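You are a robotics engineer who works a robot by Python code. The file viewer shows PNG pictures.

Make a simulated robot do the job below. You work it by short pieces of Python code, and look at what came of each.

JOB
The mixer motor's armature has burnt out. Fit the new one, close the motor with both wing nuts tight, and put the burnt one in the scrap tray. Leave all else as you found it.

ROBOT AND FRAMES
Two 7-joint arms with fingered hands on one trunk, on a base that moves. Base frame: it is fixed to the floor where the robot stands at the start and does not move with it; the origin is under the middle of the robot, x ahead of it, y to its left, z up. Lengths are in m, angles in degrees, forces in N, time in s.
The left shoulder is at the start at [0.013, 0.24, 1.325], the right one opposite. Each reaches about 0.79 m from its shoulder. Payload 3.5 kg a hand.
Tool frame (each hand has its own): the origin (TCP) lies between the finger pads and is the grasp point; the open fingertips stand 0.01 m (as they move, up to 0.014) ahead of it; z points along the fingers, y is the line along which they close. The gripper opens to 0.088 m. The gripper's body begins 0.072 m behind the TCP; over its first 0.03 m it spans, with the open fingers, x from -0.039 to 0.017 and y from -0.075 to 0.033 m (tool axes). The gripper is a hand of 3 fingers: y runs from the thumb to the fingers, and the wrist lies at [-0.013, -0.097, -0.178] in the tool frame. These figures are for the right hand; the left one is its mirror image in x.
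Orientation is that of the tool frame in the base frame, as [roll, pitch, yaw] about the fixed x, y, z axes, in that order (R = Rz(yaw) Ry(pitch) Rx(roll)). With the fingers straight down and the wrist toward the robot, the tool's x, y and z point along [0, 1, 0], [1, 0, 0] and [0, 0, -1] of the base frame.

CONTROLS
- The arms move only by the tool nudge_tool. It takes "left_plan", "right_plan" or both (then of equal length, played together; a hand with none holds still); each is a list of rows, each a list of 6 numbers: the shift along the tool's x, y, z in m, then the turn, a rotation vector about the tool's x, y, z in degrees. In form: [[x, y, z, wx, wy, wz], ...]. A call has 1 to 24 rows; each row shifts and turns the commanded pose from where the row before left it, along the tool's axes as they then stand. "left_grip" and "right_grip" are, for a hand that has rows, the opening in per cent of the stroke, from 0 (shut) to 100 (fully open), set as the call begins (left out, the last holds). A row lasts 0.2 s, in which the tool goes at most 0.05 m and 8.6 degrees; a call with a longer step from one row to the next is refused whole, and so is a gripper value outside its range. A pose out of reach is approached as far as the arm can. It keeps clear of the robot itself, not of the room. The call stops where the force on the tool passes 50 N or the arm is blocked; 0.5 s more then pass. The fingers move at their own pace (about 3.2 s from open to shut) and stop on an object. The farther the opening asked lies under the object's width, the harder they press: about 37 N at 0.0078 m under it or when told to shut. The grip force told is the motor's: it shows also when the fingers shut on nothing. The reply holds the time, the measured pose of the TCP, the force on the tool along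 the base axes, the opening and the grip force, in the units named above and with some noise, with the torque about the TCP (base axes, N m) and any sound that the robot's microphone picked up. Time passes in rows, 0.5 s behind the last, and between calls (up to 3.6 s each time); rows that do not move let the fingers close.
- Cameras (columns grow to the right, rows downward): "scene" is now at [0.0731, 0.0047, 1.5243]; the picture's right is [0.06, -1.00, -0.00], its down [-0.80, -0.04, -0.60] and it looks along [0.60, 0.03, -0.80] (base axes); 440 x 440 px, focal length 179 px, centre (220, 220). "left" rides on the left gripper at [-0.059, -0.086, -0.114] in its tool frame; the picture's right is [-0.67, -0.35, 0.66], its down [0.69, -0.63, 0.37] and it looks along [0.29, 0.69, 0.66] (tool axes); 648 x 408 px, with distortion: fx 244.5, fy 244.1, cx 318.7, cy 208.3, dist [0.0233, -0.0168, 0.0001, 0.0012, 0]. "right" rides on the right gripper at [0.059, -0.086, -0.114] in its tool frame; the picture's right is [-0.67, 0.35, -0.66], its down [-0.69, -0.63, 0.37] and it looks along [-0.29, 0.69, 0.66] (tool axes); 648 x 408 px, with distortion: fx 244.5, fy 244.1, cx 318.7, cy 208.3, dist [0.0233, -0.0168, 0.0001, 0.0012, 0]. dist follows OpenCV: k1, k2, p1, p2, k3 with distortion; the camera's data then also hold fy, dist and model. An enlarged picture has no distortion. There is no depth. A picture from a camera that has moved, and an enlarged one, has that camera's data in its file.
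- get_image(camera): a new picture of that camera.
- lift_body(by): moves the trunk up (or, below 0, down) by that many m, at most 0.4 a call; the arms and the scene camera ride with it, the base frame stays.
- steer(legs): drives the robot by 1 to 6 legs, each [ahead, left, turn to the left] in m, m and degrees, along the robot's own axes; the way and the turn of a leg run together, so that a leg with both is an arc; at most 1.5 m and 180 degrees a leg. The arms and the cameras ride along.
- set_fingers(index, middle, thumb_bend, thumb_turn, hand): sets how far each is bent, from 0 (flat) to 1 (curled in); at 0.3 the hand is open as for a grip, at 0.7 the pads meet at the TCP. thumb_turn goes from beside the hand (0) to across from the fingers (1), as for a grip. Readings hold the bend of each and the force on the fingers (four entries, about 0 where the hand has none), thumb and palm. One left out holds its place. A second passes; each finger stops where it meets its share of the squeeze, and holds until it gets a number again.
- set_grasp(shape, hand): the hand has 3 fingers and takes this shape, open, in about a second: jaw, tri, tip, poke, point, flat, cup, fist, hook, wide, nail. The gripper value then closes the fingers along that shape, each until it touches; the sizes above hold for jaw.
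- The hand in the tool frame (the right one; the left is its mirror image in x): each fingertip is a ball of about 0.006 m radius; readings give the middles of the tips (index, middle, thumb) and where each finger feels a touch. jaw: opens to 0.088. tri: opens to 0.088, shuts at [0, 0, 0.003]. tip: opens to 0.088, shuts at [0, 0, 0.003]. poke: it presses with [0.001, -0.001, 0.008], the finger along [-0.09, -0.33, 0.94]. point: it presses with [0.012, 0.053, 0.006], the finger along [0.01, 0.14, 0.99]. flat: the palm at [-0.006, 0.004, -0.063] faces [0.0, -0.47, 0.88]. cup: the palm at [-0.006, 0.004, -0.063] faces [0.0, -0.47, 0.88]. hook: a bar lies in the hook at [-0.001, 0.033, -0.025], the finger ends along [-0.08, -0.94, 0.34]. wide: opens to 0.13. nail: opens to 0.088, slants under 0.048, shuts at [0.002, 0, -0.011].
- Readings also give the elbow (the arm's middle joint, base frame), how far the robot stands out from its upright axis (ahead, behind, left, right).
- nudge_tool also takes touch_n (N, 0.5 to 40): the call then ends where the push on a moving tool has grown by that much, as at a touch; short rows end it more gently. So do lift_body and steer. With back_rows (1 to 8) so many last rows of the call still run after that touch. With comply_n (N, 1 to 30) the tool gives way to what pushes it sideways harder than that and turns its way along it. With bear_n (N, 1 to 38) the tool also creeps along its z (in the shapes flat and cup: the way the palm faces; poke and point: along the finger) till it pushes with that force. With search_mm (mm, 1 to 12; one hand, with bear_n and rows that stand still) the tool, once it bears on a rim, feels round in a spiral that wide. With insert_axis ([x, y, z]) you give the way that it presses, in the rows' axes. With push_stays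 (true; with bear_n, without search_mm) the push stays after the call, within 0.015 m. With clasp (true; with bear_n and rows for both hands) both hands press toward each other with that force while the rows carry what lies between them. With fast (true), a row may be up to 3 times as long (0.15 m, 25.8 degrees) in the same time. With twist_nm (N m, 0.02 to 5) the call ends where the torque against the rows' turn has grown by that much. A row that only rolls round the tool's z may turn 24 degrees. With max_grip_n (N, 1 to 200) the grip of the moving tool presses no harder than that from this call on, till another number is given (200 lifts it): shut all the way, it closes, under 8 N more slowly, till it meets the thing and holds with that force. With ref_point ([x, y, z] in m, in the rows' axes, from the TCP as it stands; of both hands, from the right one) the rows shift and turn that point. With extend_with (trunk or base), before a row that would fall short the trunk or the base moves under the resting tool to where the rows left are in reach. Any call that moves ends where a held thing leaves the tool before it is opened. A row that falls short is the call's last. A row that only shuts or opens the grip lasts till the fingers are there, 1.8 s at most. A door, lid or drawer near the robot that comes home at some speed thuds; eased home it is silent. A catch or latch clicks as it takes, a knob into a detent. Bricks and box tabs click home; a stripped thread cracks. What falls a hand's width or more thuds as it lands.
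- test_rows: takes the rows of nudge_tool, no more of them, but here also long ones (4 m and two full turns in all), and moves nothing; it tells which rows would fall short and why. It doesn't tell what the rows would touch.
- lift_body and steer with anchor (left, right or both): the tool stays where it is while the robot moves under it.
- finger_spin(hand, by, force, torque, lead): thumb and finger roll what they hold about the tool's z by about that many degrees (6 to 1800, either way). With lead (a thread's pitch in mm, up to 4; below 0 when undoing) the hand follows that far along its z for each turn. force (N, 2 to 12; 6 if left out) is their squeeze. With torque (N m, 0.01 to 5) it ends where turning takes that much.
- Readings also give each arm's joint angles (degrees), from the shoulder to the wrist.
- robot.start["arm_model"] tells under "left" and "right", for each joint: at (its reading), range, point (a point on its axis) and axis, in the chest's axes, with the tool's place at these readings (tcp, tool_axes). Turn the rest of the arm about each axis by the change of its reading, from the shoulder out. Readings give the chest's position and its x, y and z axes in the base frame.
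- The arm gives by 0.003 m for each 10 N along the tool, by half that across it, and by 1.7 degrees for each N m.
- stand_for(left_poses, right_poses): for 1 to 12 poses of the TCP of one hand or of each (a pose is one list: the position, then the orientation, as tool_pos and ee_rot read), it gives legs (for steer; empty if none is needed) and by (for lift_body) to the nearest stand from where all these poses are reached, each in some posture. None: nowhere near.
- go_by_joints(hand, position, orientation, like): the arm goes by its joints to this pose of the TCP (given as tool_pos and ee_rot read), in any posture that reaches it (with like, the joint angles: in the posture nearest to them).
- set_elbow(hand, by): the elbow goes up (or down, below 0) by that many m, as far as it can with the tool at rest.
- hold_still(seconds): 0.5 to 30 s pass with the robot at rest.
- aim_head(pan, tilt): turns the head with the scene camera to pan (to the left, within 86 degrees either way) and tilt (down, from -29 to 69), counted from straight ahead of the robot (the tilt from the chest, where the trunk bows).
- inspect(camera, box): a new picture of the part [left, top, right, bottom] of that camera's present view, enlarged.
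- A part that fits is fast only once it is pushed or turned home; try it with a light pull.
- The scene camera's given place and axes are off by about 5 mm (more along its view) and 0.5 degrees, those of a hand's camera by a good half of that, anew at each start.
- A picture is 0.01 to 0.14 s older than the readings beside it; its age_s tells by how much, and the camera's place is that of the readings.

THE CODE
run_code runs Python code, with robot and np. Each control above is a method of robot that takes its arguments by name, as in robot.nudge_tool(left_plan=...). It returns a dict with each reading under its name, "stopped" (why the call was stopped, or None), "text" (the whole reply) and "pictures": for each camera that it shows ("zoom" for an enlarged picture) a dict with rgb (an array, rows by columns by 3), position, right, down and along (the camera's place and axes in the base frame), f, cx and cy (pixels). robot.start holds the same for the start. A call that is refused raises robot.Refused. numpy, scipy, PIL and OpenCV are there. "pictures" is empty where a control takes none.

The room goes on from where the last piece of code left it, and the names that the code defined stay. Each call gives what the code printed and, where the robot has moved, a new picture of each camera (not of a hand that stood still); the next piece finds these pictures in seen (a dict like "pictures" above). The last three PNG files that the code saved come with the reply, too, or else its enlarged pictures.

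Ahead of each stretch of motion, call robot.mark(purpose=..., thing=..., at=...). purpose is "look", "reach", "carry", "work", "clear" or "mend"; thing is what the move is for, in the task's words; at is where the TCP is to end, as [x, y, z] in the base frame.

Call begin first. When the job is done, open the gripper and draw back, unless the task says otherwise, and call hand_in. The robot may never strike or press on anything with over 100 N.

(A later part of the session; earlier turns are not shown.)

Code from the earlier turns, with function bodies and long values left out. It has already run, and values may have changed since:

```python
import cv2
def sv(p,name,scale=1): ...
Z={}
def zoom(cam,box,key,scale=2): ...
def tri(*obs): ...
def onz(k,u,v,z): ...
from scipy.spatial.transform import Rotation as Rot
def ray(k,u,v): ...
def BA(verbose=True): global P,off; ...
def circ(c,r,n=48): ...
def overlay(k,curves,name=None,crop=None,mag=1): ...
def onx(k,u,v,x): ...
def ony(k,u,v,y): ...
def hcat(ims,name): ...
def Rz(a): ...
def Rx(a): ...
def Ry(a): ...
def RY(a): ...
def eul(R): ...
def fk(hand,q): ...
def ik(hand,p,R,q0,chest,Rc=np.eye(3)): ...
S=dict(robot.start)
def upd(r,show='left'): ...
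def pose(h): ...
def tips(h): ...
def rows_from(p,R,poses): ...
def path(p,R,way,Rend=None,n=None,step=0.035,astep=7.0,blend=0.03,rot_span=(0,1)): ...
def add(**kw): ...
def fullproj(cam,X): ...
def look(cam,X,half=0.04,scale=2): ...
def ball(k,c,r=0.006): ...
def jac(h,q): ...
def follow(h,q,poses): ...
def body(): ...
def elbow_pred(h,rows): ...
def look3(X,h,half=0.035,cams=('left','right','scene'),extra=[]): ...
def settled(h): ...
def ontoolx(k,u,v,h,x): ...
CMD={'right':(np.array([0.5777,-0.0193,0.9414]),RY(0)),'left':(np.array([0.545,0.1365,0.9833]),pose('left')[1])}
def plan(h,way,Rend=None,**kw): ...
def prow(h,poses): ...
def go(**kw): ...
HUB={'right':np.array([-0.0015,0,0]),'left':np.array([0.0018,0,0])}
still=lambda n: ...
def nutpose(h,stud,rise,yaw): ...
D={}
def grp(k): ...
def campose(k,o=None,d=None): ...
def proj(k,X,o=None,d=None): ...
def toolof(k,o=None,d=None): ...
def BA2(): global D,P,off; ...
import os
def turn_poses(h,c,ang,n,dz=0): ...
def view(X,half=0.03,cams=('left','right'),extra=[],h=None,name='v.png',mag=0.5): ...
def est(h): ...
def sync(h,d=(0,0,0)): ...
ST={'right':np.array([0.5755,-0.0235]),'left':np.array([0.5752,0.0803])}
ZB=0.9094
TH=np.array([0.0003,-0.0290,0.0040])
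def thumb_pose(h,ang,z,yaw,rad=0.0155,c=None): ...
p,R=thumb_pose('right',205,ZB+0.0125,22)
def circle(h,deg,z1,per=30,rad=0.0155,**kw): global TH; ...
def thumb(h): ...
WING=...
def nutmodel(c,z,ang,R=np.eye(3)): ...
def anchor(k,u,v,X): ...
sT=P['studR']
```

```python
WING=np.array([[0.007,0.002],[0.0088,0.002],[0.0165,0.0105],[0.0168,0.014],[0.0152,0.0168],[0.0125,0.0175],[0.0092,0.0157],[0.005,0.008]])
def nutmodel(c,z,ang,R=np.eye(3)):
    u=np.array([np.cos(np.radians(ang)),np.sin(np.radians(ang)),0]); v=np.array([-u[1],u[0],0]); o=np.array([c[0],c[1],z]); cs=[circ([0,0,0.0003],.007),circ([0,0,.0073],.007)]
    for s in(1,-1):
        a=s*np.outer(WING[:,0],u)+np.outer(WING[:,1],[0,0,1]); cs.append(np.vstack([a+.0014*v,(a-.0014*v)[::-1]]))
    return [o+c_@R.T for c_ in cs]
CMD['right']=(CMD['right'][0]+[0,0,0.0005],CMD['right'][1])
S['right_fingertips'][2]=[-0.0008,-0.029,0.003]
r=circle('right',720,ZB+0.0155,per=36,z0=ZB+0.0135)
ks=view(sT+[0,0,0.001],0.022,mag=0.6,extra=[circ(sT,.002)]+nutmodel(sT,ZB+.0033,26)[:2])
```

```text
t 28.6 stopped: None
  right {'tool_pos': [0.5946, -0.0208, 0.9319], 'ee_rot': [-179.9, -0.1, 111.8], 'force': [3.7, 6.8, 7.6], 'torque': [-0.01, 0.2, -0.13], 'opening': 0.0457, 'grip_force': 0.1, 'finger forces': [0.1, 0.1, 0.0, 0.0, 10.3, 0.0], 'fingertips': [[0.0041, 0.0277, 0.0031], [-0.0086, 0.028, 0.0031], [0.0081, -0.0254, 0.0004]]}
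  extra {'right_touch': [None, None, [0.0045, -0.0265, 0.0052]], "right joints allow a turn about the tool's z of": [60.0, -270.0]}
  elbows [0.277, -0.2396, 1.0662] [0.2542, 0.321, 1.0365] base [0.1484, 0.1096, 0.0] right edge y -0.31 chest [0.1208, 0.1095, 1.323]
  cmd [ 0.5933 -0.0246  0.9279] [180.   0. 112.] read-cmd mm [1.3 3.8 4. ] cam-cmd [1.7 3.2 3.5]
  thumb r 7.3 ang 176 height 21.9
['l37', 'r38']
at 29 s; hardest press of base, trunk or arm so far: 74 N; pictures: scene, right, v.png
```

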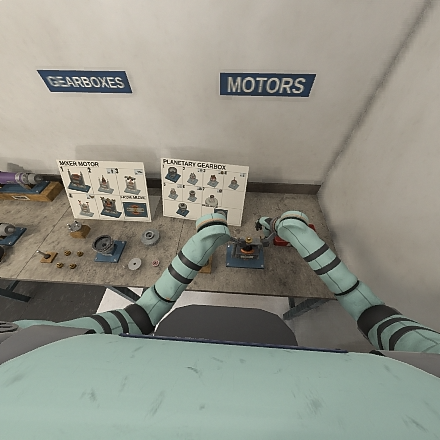

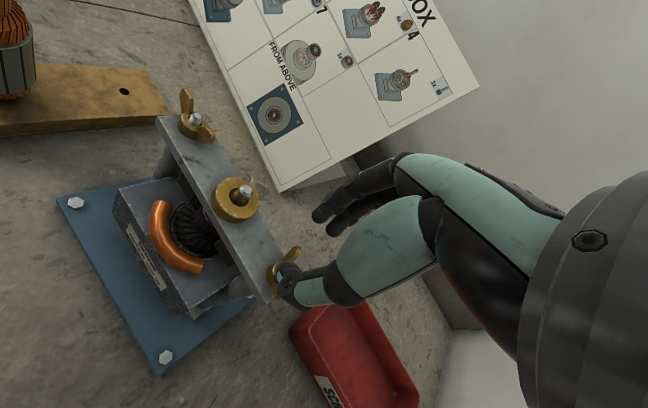

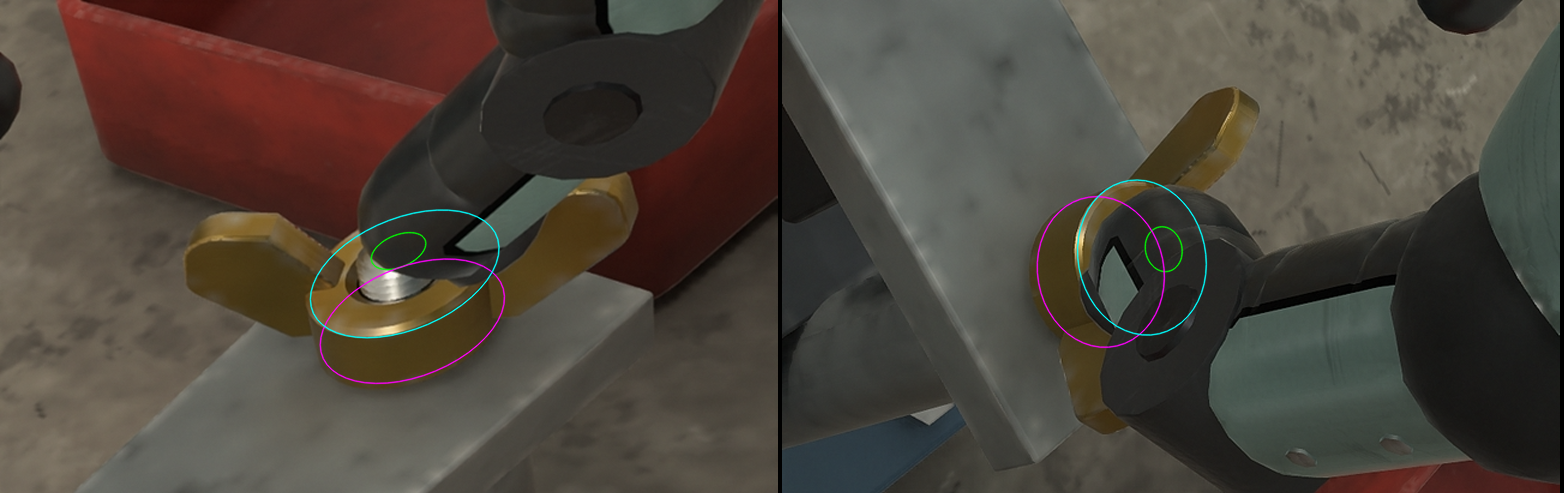

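```python
anchor('l18',653,460,sT)
def crop_at(k,X,half,curves,size=380):
    uv=proj(k,X); c,R=campose(k); h=half*Z[k]['f']*Z[k]['scale']/((X-c)@R[:,2]); m=size/(2*h)
    return overlay(k,curves,crop=[uv[0]-h,uv[1]-h,uv[0]+h,uv[1]+h],mag=m)
def rings(c,z,dz=(0,0.001,0.002)): return [circ([c[0],c[1],z+d],.0036) for d in dz]+[circ(c,.002)]
X=sT-[0,0,.005]
a=[crop_at(k,X,0.009,rings(sT,ZB+0.008)) for k in('r22','r34','r36')]
b=[crop_at(k,X,0.012,rings(sT,ZB+0.008)) for k in('l18','l33','l35')]
hcat(a,'a.png');hcat(b,'b.png')
```

```text
at 29 s; hardest press of base, trunk or arm so far: 74 N; pictures: a.png, b.png
```

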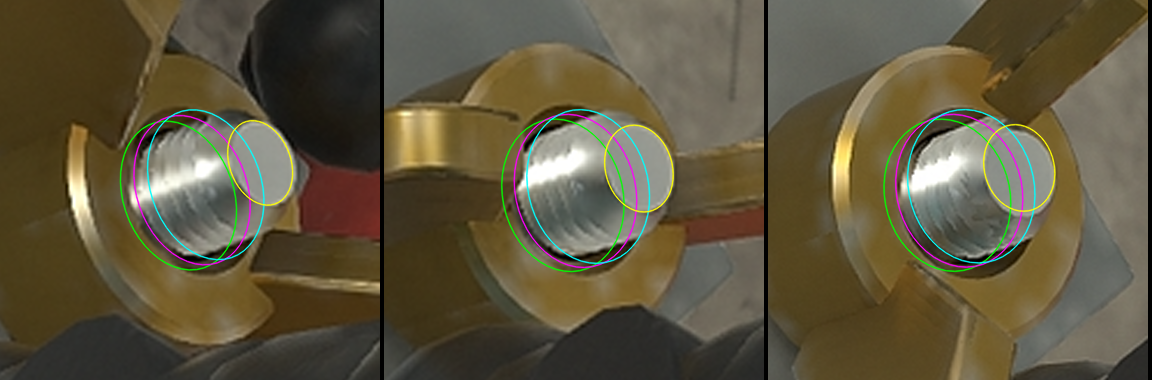

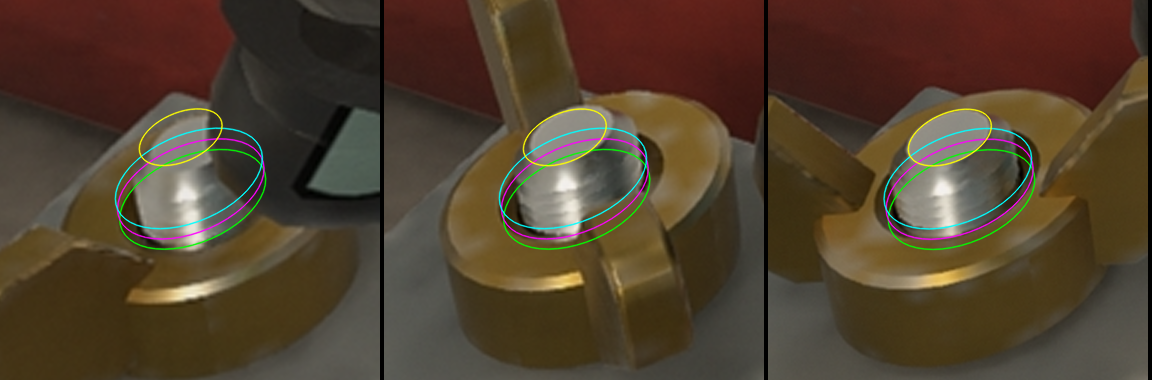

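```python
TH=np.array([-0.0008,-0.029,0.003])
robot.mark(purpose='mend',thing='right wing nut',at=[float(v) for v in thumb_pose('right',168,ZB+.0115,22)[0]])
way=[thumb_pose('right',176,ZB+.023,22,0.009)[0],thumb_pose('right',165,ZB+.020,22,0.016)[0],thumb_pose('right',165,ZB+.0115,22,0.016)[0]]
ps=path(*CMD['right'],way,n=7,blend=0.004)+[thumb_pose('right',a,ZB+.0115,22,0.016) for a in (175,185,195,205)]
r=go(right_plan=prow('right',ps)); thumb('right')
ks=view(sT+[0,0,0.001],0.022,mag=0.5,extra=nutmodel(sT,ZB+.001,26)[2:])
```

```text
t 31.2 stopped: None
  right {'tool_pos': [0.5872, -0.0187, 0.9256], 'ee_rot': [-179.9, 0.0, 111.8], 'force': [-0.4, 0.1, 1.1], 'torque': [-0.02, 0.01, -0.04], 'opening': 0.0435, 'grip_force': 0.1, 'finger forces': [0.0, 0.0, 0.0, 0.0, 1.3, 0.0], 'fingertips': [[0.0041, 0.0277, 0.0031], [-0.0086, 0.028, 0.0031], [0.002, -0.029, 0.002]]}
  extra {'right_touch': [None, None, [-0.0053, -0.0276, 0.0008]], "right joints allow a turn about the tool's z of": [60.0, -270.0]}
  elbows [0.2712, -0.2357, 1.0642] [0.253, 0.3236, 1.0366] base [0.1484, 0.1096, 0.0] right edge y -0.309 chest [0.1216, 0.1076, 1.3236]
  cmd [ 0.5876 -0.0187  0.9239] [-180.    0.  112.] read-cmd mm [-0.4 -0.   1.7] cam-cmd [-0.6  1.5  1.3]
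  thumb r 16.4 ang 192 height 14.1
['l39', 'r40']
at 31 s; hardest press of base, trunk or arm so far: 74 N; pictures: scene, right, v.png
```

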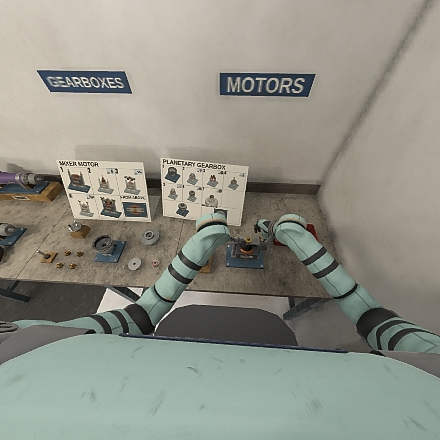

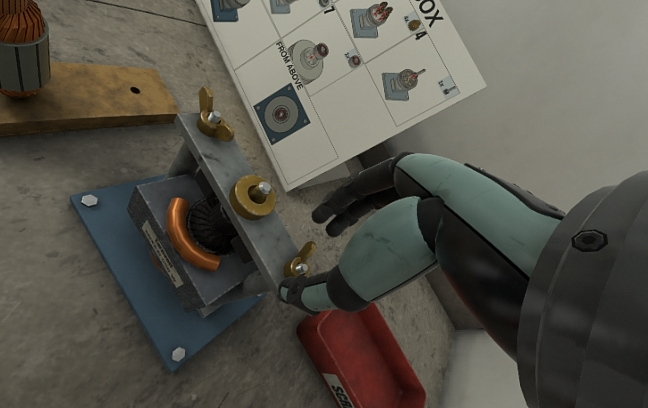

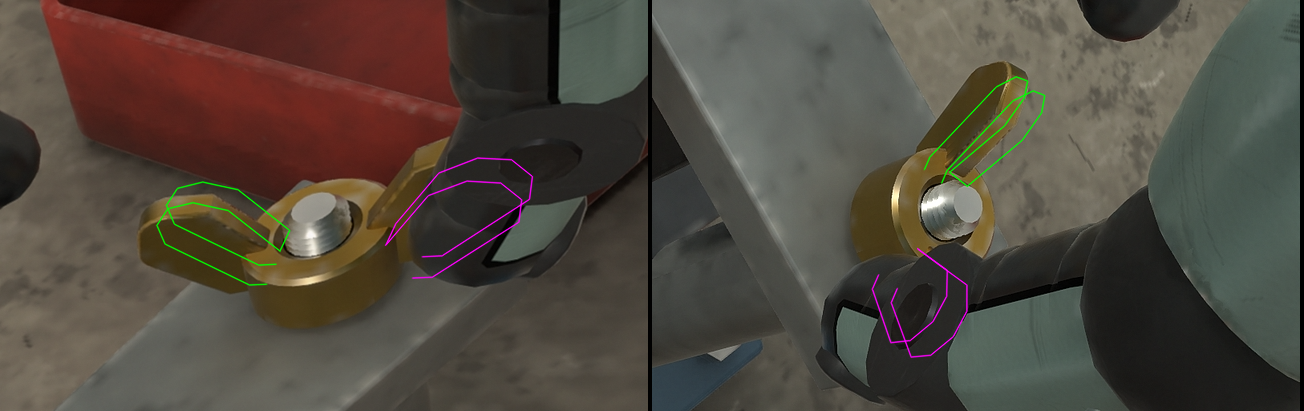

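```python
def virt(k,X,half=0.011,size=440):
    """picture k re-aimed at X, upright, half metres to each side"""
    c,R=campose(k); d=np.array(X)-c; L=np.linalg.norm(d); d/=L; rt=np.cross(d,[0,0,1]); rt/=np.linalg.norm(rt); dn=np.cross(d,rt)
    g=(np.arange(size)+.5-size/2)/(size/2)*half; U,V=np.meshgrid(g,g); uv=proj(k,np.array(X)+U[...,None]*rt+V[...,None]*dn)/Z[k]['scale']-.5
    im=cv2.remap(Z[k]['rgb'],uv[...,0].astype(np.float32),uv[...,1].astype(np.float32),cv2.INTER_CUBIC)
    def pr(Y):
        q=np.array(Y)-c; return np.stack([(q@rt)/(q@d),(q@dn)/(q@d)],-1)*L/half*size/2+size/2
    return im,pr
def vdraw(k,X,curves,half=0.011,size=440):
    im,pr=virt(k,X,half,size); im=im.copy(); cols=[(0,255,0),(255,0,255),(0,255,255),(255,255,0),(255,60,60)]
    for i,c in enumerate(curves): cv2.polylines(im,[np.round((pr(c)-.5)*16).astype(np.int32)],False,cols[i%5],1,cv2.LINE_AA,4)
    return im
anchor('r40',(968-652)/.5,204/.5,sT)
X=sT-[0,0,.005]; cv=[circ(sT,.002),circ([sT[0],sT[1],ZB+.0073],.007),circ([sT[0],sT[1],ZB+.0003],.007)]
b=[vdraw('l15',X,cv,size=380)]
for k,u,v in[('l33',640,380),('l35',398/.6,228/.6),('l39',313/.5,210/.5)]:
    anchor(k,u,v,sT); b.append(vdraw(k,X,cv,size=380))
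hcat(b,'b.png'); hcat([vdraw(k,X,cv,size=380) for k in('r22','r34','r36','r40')],'a.png')
```

```text
at 31 s; hardest press of base, trunk or arm so far: 74 N; pictures: b.png, a.png
```

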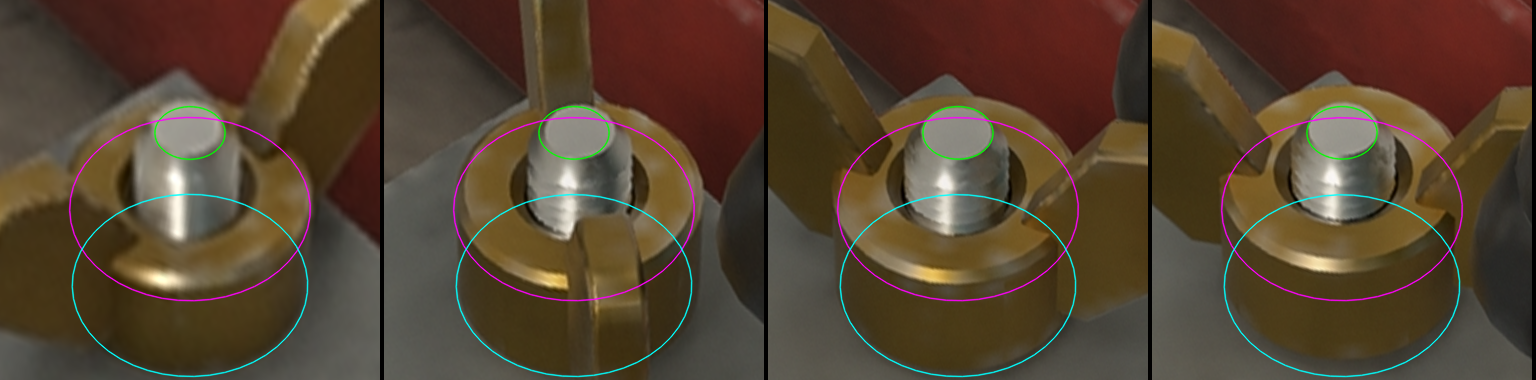

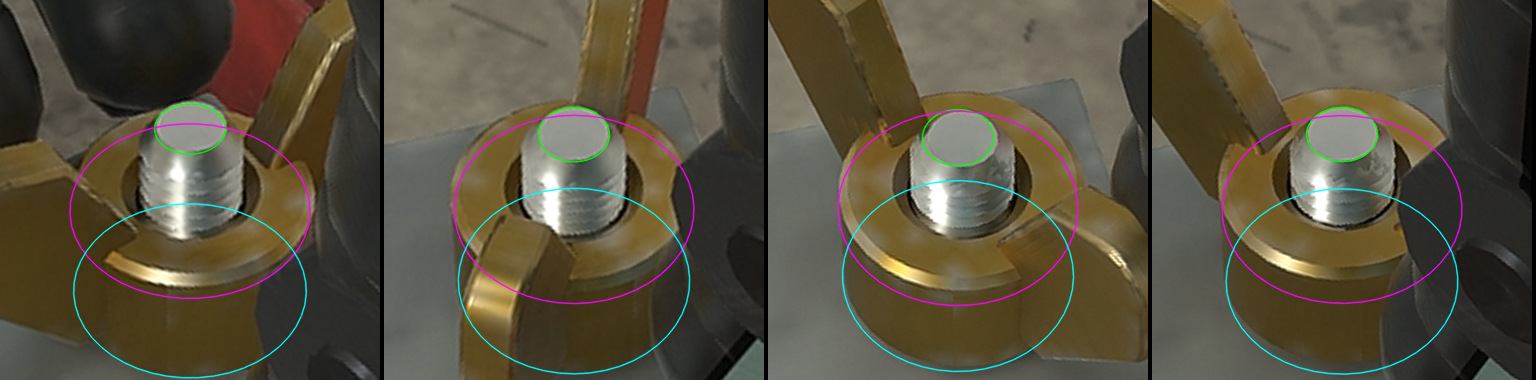

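```python
THs={'right':np.array([-0.0004,-0.029,0.003]),'left':np.array([0.0,-0.029,0.003])}
def circle(h,deg,rise,per=30,rad=0.0175,hgt=0.0095,**kw):
    global TH
    TH=THs[h]; p,R=CMD[h]; t=p+R@TH; d=t[:2]-ST[h]; a0=np.degrees(np.arctan2(d[1],d[0])); r0=np.linalg.norm(d); yaw=eul(R)[2]-90
    n=int(np.ceil(abs(deg)/per)); z0=ZB+rise+hgt
    ps=[thumb_pose(h,a0+deg*i/n,z0+0.001*deg/360*i/n+(t[2]-z0)*max(0,1-i/2),yaw,rad+(r0-rad)*max(0,1-i/2)) for i in range(1,n+1)]
    r=go(**{h+'_plan':prow(h,ps)},show=False,**kw)
    print('t',r['time_s'],r['stopped'],'F',r[h+'_force'],'fingers',r[h+'_finger forces'],r[h+'_fingertips'][2],r.get(h+'_touch'),'err',((est(h)-CMD[h][0])*1000).round(1),[l for l in r['text'].split('\n') if 'sound' in l or 'heard' in l]); thumb(h); return r
def nutview(h,rise,cams=('left','right'),half=0.02,ang=None):
    s=P['studR' if h=='right' else 'studL']; X=np.array([s[0],s[1],ZB+rise+.009]); ks=[look(c,X,half*1.45) for c in cams]
    for k in ks: os.remove(k+'.png')
    cv=[circ(s,.002)]+(nutmodel(s,ZB+rise,ang) if ang is not None else [circ([s[0],s[1],ZB+rise+.0085],.0065)])
    hcat([vdraw(k,X,cv,half,500) for k in ks],'v.png'); print(ks); return ks
sync('right')
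robot.mark(purpose='work',thing='right wing nut',at=[0.60,-0.03,0.925])
r=circle('right',450,0.0015)
ks=nutview('right',0.0027)
```

```text
t 34.6 None F [-1.4, -0.4, -0.3] fingers [0.0, 0.1, 0.0, 0.0, 0.1, 0.0] [0.0002, -0.0298, 0.0034] None err [ 0.8 -1.8  0.4] []
  thumb r 18.8 ang 288 height 12.3
['l41', 'r42']
at 35 s; hardest press of base, trunk or arm so far: 74 N; pictures: scene, right, v.png
```

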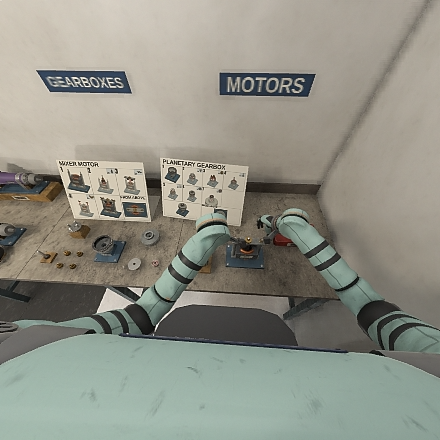

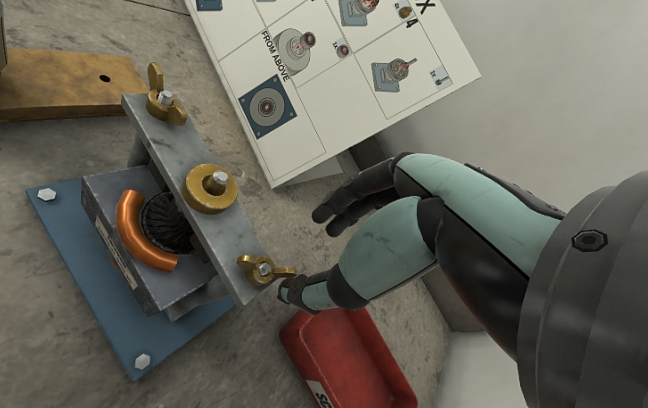

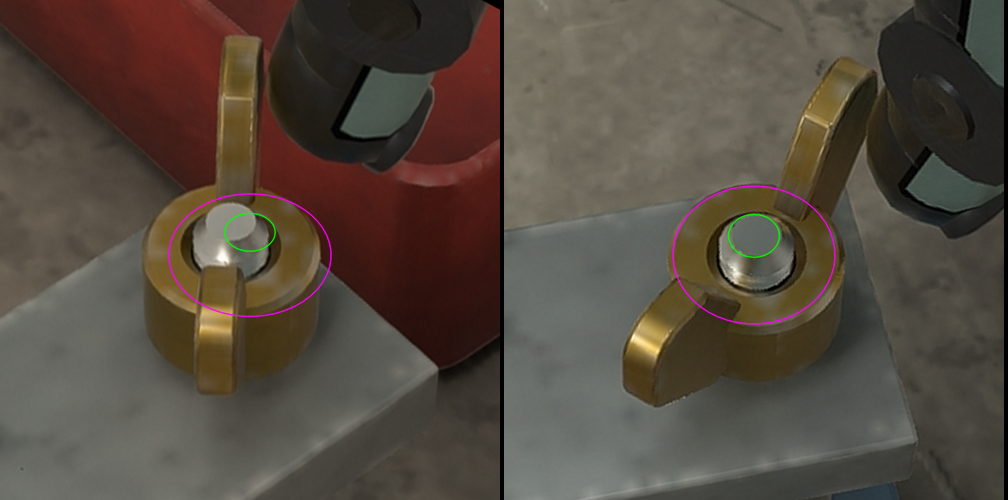

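```python
CMD['right']=(CMD['right'][0]+0.5*(est('right')-CMD['right'][0]),CMD['right'][1])
r=circle('right',720,0.0027,rad=0.017)
ks=nutview('right',0.0047)
```

```text
t 39.9 None F [-3.3, -0.1, 0.6] fingers [0.0, 0.0, 0.1, 0.1, 2.1, 0.0] [0.0009, -0.0323, 0.0019] [None, None, [0.0013, -0.0267, 0.0022]] err [-0.7 -1.3 -0.6] []
  thumb r 17.3 ang 276 height 14.8
['l43', 'r44']
at 40 s; hardest press of base, trunk or arm so far: 74 N; pictures: scene, v.png
```

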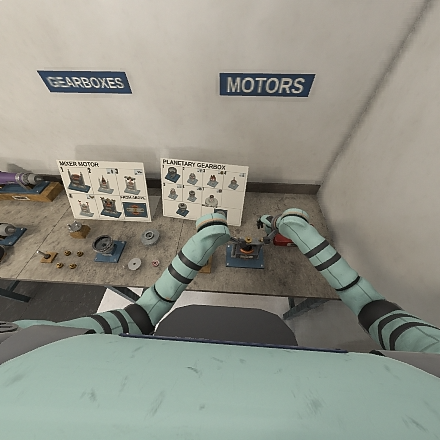

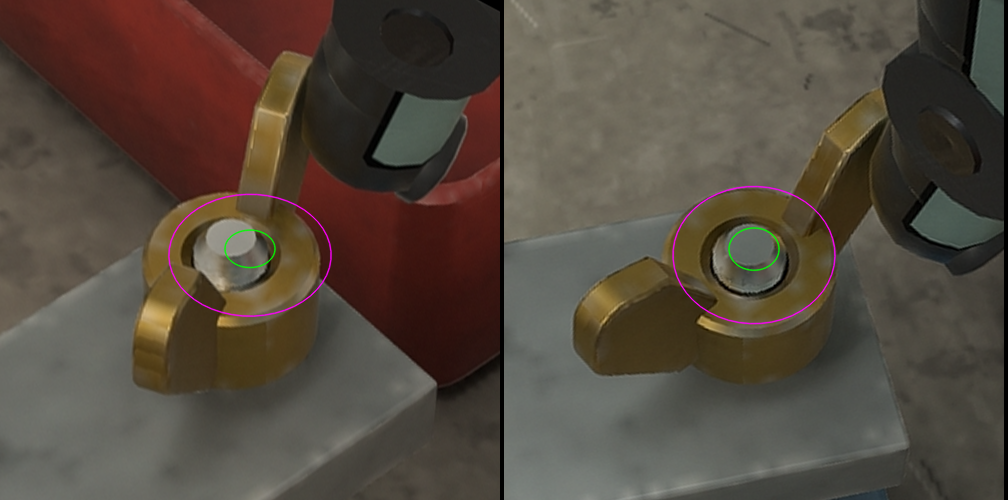

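```python
X=sT-[0,0,.002]
hcat([vdraw(k,X,[],0.009,380) for k in('l41','l43','r42','r44')],'v.png')
def pxmm(k,X,half,size):
    _,pr=virt(k,X,half,size); return (pr(X)-pr(X+[0,0,.001]))[1]
print([pxmm(k,X,.009,380) for k in('l41','l43','r42','r44')])
```

```text
[np.float64(13.903663316586432), np.float64(13.92747002663728), np.float64(11.199931935944988), np.float64(11.211891664154564)]
at 40 s; hardest press of base, trunk or arm so far: 74 N; pictures: v.png
```

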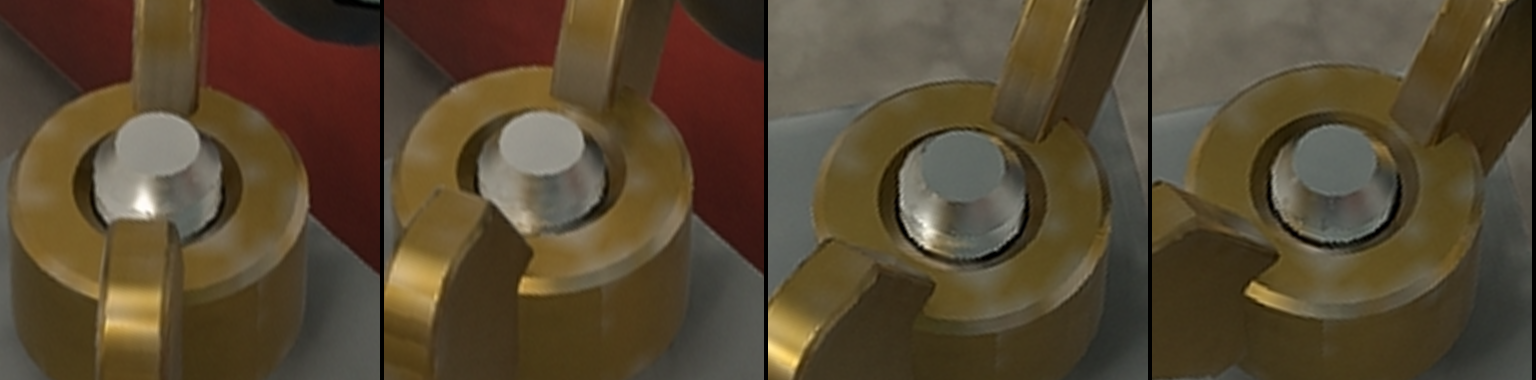

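```python
def snap(h,rise,cam,half=0.028,size=300):
    s=P['studR' if h=='right' else 'studL']; X=np.array([s[0],s[1],ZB+rise+.011]); k=look(cam,X,half*1.45); os.remove(k+'.png'); return vdraw(k,X,[],half,size),k
ims=[]
for i in range(5):
    r=circle('right',72,0.003+i*0.0002,per=24,rad=0.017,hgt=0.009); ims.append(snap('right',0.003,'right')[0])
hcat(ims,'v.png')
```

```text
t 41.0 None F [-1.3, -1.9, -0.1] fingers [0.0, 0.1, 0.0, 0.0, 2.1, 0.0] [-0.0027, -0.0275, 0.0031] [None, None, [0.0034, -0.0279, -0.0022]] err [ 0.6 -1.8  0.5] []
  thumb r 20.1 ang 353 height 12.6
t 42.8 None F [2.9, 0.1, 1.1] fingers [0.0, 0.0, 0.0, 0.0, 2.2, 0.0] [0.0022, -0.0275, 0.002] [None, None, [0.0003, -0.0354, -0.0025]] err [-0.8 -0.2  0.5] []
  thumb r 19.7 ang 78 height 14.0
t 43.9 None F [-0.7, 2.6, 1.0] fingers [0.0, 0.0, 0.0, 0.1, 1.9, 0.1] [0.0015, -0.032, 0.0029] [None, None, [-0.0028, -0.0302, 0.0029]] err [-0.2  0.5  0.4] []
  thumb r 20.9 ang 149 height 13.1
t 44.9 None F [-1.6, 2.7, -0.2] fingers [0.1, 0.0, 0.0, 0.0, 1.9, 0.0] [-0.0012, -0.0283, 0.002] [None, None, [-0.0049, -0.0262, 0.0019]] err [-0.7 -0.7  0.1] []
  thumb r 17.5 ang 222 height 14.0
t 46.0 None F [-0.6, -0.6, 0.9] fingers [0.0, 0.0, 0.1, 0.0, 0.0, 0.0] [-0.0012, -0.0283, 0.002] None err [ 0.5 -0.6 -0.4] []
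  thumb r 18.5 ang 294 height 13.6
at 46 s; hardest press of base, trunk or arm so far: 74 N; pictures: scene, v.png
```

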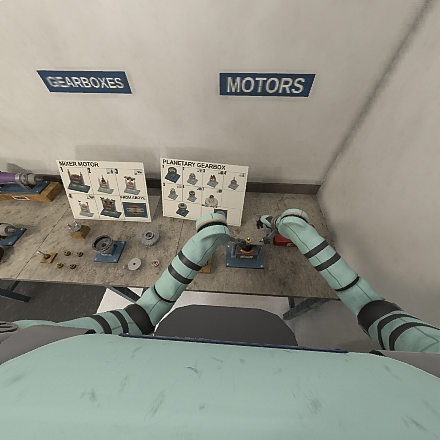

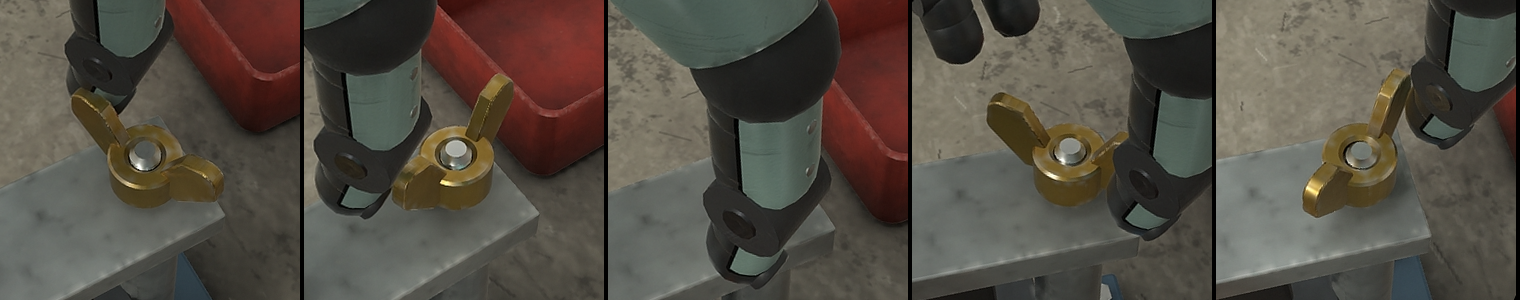

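```python
def closeup(h,cams=('left','right'),prev=[],dz=-0.002,half=0.009):
    s=P['studR' if h=='right' else 'studL']; X=s+[0,0,dz]; ks=[look(c,X,0.022) for c in cams]
    for k in ks: os.remove(k+'.png')
    hcat([vdraw(k,X,[],half,380) for k in list(prev)+ks],'v.png'); print(list(prev)+ks,[round(float(pxmm(k,X,half,380)),1) for k in list(prev)+ks]); return ks
ks=closeup('right',prev=['l43','r44'])
```

```text
['l43', 'r44', 'l50', 'r51'] [13.9, 11.2, 13.9, 11.3]
at 46 s; hardest press of base, trunk or arm so far: 74 N; pictures: v.png
```

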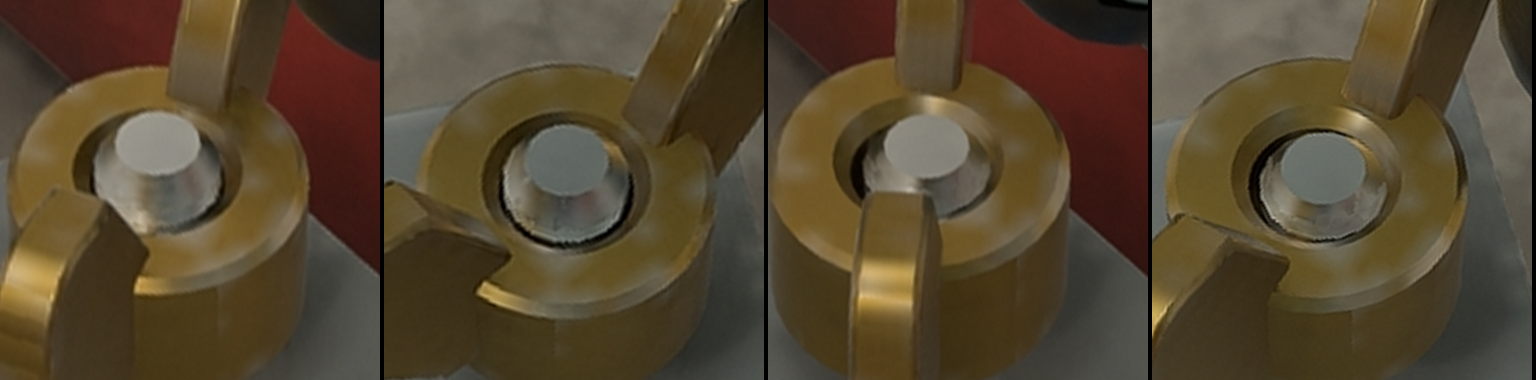

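```python
sync('right')
r=circle('right',330,0.0035,per=27.5,rad=0.016,hgt=0.0095)
robot.mark(purpose='reach',thing='right wing nut',at=[0.575,-0.022,0.9225])
def nutpose(h,c,zbase,yaw,hc=0.006):
    R=RY(yaw); return np.array([c[0],c[1],zbase+hc+0.003])-R@HUB[h],R
p,R=nutpose('right',ST['right'],ZB+.004,20)
r=go(right_plan=plan('right',[p],R,n=4))
ks=nutview('right',0.004,ang=110)
```

```text
t 48.7 None F [-0.4, 0.8, 0.5] fingers [0.1, 0.0, 0.0, 0.1, 0.0, 0.0] [-0.0008, -0.0288, 0.0014] None err [-1.1  0.3  0.5] []
  thumb r 16.1 ang 259 height 16.1
t 49.8 stopped: None
  right {'tool_pos': [0.5733, -0.0231, 0.9225], 'ee_rot': [-179.9, 0.0, 109.9], 'force': [0.5, -0.4, 1.0], 'torque': [-0.02, -0.02, -0.03], 'opening': 0.0437, 'grip_force': 0.0, 'finger forces': [0.0, 0.1, 0.1, 0.0, 0.0, 0.0], 'fingertips': [[0.0041, 0.0277, 0.0031], [-0.0086, 0.028, 0.0031], [-0.0008, -0.0288, 0.0014]]}
  extra {"right joints allow a turn about the tool's z of": [60.0, -270.0]}
  elbows [0.2612, -0.24, 1.0592] [0.2539, 0.3196, 1.0374] base [0.1484, 0.1095, 0.0] right edge y -0.312 chest [0.1211, 0.1079, 1.3229]
  cmd [ 0.575  -0.0221  0.9224] [180.   0. 110.] read-cmd mm [-1.7 -1.   0.1] cam-cmd [-1.4 -1.7  0.1]
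['l52', 'r53']
at 50 s; hardest press of base, trunk or arm so far: 74 N; pictures: scene, right, v.png
```

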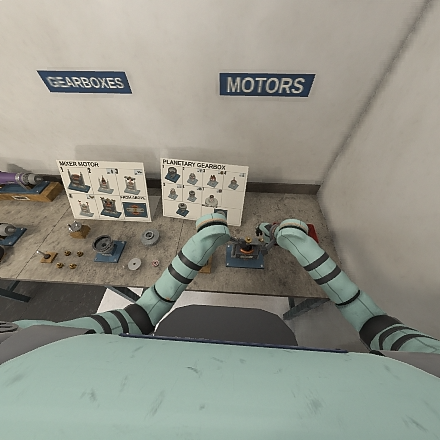

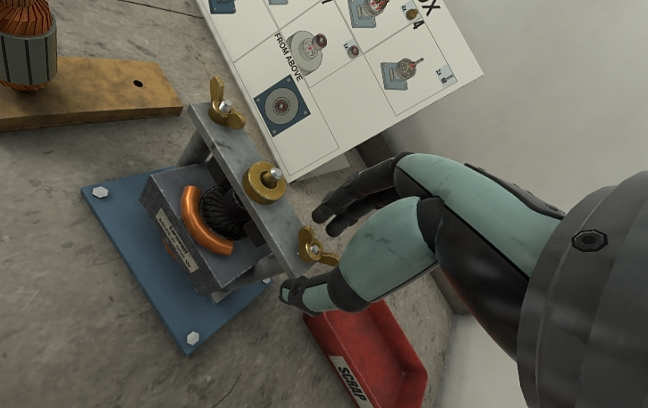

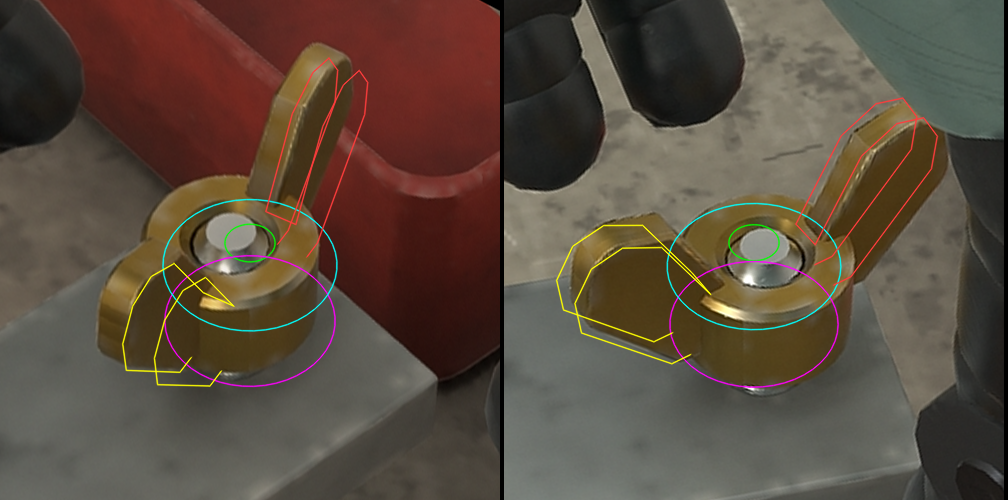

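```python
r=go(right_plan=[[0.0004,0.0008,-0.0006,0,0,0]]+still(8),right_grip=0,max_grip_n=6)
ks=nutview('right',0.0047,ang=110)
```

```text
t 52.1 stopped: None
  right {'tool_pos': [0.5763, -0.0207, 0.9227], 'ee_rot': [-179.9, 0.0, 109.9], 'force': [1.6, 1.5, 0.6], 'torque': [0.03, -0.04, -0.01], 'opening': 0.0052, 'grip_force': 5.9, 'finger forces': [4.9, 3.9, 0.1, 0.0, 4.6, 0.0], 'fingertips': [[0.0047, 0.0051, 0.004], [-0.0103, 0.0081, 0.0038], [0.0003, -0.0107, 0.0017]]}
  extra {'left_mean force': [0.12, -0.14, -0.06], 'right_mean force': [0.82, 0.51, 0.18], 'right_touch': [[0.0031, 0.0037, 0.0032], [-0.0077, 0.0042, 0.0038], [-0.0013, -0.0072, 0.0029]], "right joints allow a turn about the tool's z of": [60.0, -270.0]}
  elbows [0.2617, -0.2374, 1.06] [0.2559, 0.3212, 1.0374] base [0.1484, 0.1096, 0.0] right edge y -0.31 chest [0.1221, 0.109, 1.3244]
  cmd [ 0.5756 -0.0214  0.923 ] [180.   0. 110.] read-cmd mm [ 0.7  0.7 -0.3] cam-cmd [0.2 0.6 1.2]
['l54', 'r55']
at 52 s; hardest press of base, trunk or arm so far: 74 N; pictures: scene, right, v.png
```

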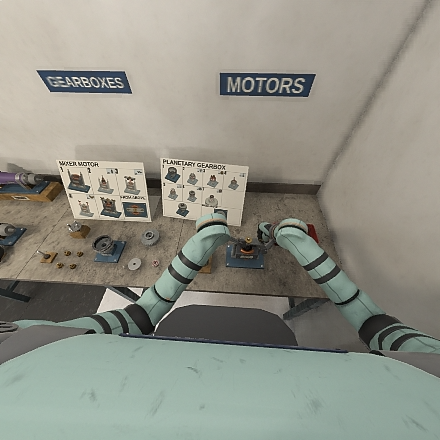

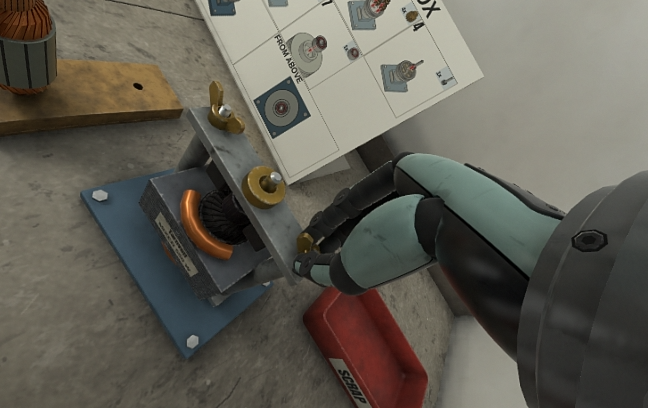

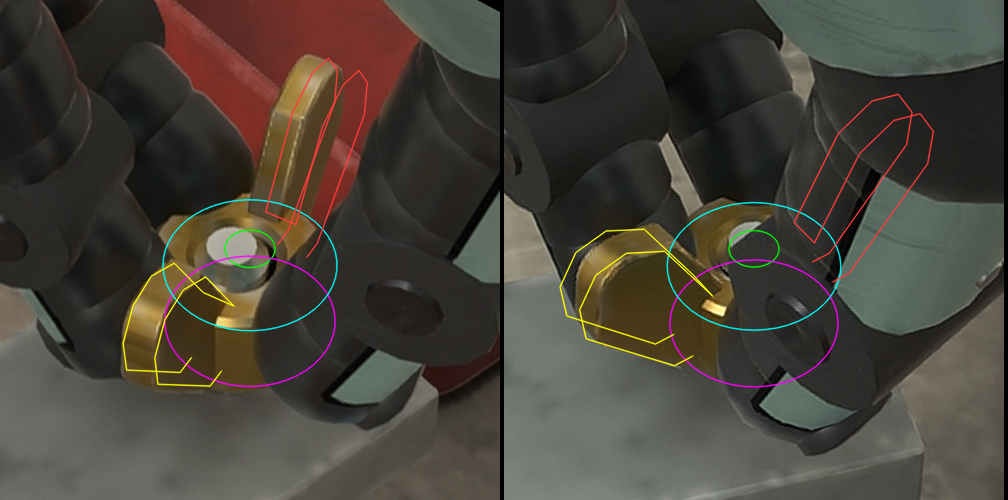

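```python
TEACH={'nutR':(est('right'),CMD['right'][1],list(S['right_fingertips']))}
robot.mark(purpose='carry',thing='right wing nut',at=[0.50,-0.07,0.773])
r=go(right_plan=[[0,-0.0002,-0.0015,0,0,0]]*2+[[0,0,-0.0025,0,0,0]]*6,touch_n=4)
ks=nutview('right',0.0047+0.018,half=0.028,ang=110)
```

```text
t 54.0 stopped: stopped in row 8 (right hand): the held thing left the tool; the commanded pose is now the measured one
  right {'tool_pos': [0.5753, -0.0224, 0.941], 'ee_rot': [-179.9, -0.1, 109.9], 'force': [0.7, 0.1, 0.3], 'torque': [-0.03, -0.02, 0.02], 'opening': 0.0, 'grip_force': 0.1, 'finger forces': [0.0, 0.0, 0.0, 0.0, 0.0, 0.1], 'fingertips': [[0.0049, 0.0025, 0.0039], [-0.0084, 0.0029, 0.0033], [-0.0003, -0.007, 0.0024]]}
  extra {"right joints allow a turn about the tool's z of": [60.0, -270.0], 'stopped in row 8 (right hand)': 'the held thing left the tool; the commanded pose is now the measured one'}
  elbows [0.2655, -0.2416, 1.0617] [0.2548, 0.3198, 1.0389] base [0.1484, 0.1095, 0.0] right edge y -0.311 chest [0.1209, 0.1083, 1.3231]
  cmd [ 0.5753 -0.0224  0.941 ] [-179.9   -0.1  109.9] read-cmd mm [0. 0. 0.] cam-cmd [-1.1 -0.2 -0.5]
['l56', 'r57']
at 54 s; hardest press of base, trunk or arm so far: 74 N; pictures: scene, right, v.png
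```

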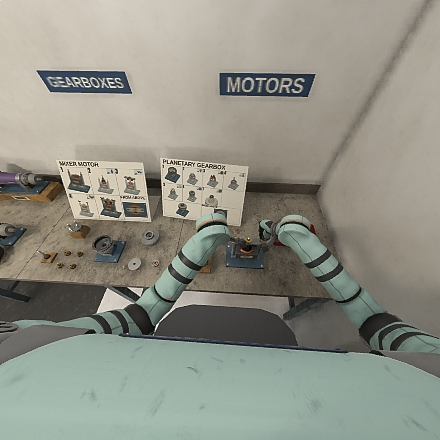

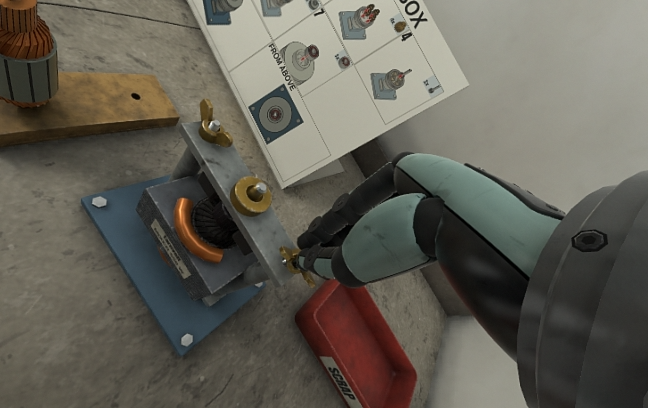

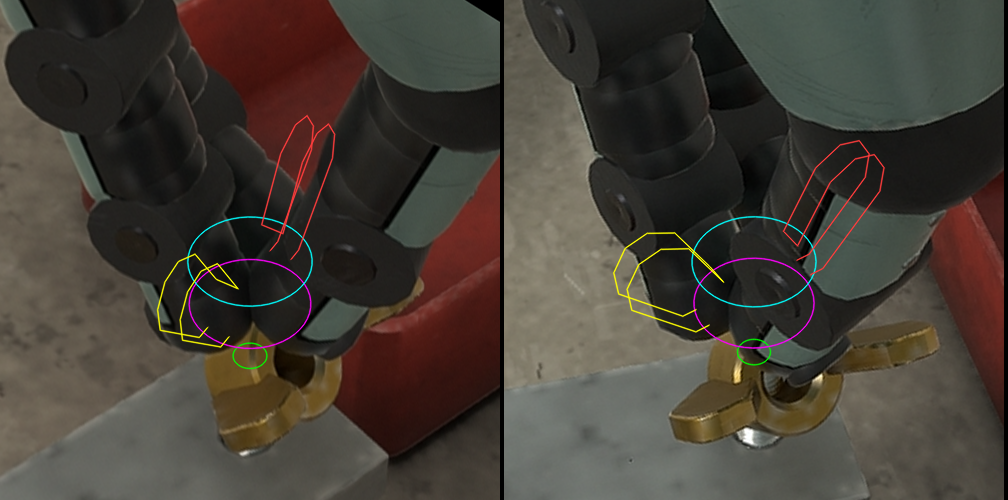

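```python
ks=view(np.array([0.565,-0.02,0.90]),0.06,mag=0.6)
k=look('scene',[0.54,0.0,0.80],0.13,scale=1.5)
```

```text
['l58', 'r59']
at 54 s; hardest press of base, trunk or arm so far: 74 N; pictures: v.png, s60.png
```

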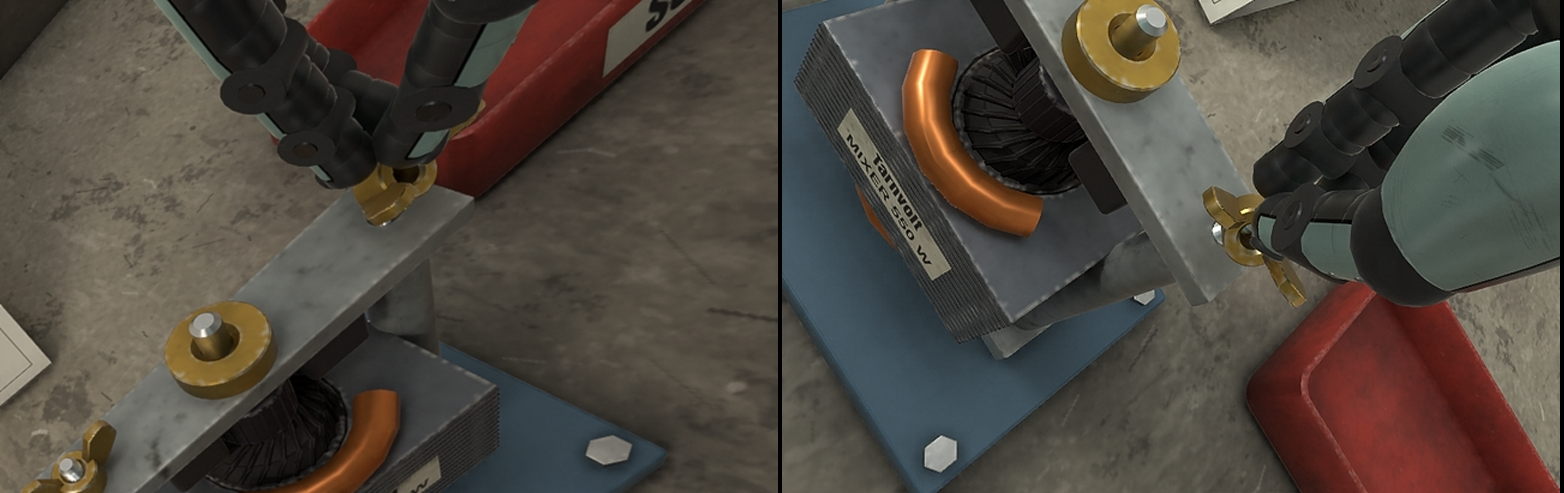

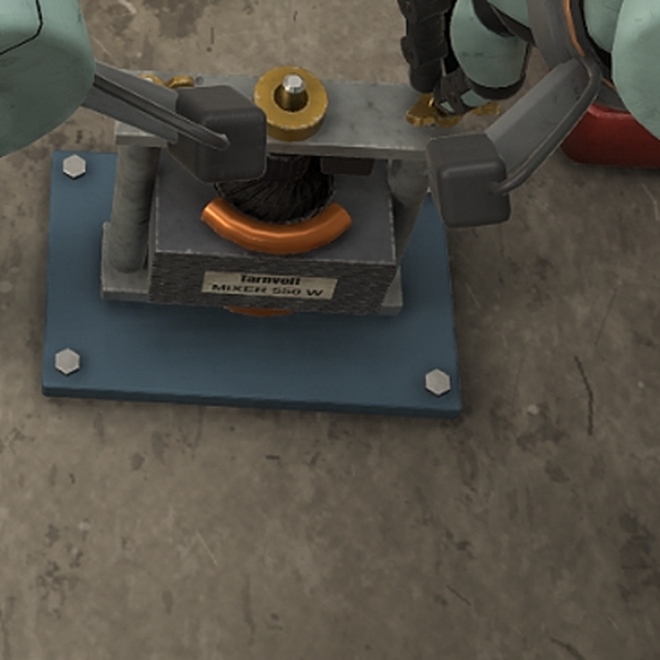

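```python
X=np.array([0.572,-0.024,0.927]); ks=[look(c,X,0.036) for c in('left','right','scene')]
for k in ks: os.remove(k+'.png')
ax=Rz(110)@[1,0,0]; Rn=Rot.from_rotvec(-ax*np.radians(28)).as_matrix()
hcat([vdraw(k,X,[],0.024,520) for k in ks],'a.png')
hcat([vdraw(k,X,[circ(sT,.002)]+nutmodel([0.5755,-0.0235],0.9205,110,Rn)+[ball(k,t) for t in tips('right')],0.024,520) for k in ks],'b.png'); print(ks)
```

```text
['l61', 'r62', 's63']
at 54 s; hardest press of base, trunk or arm so far: 74 N; pictures: a.png, b.png
```

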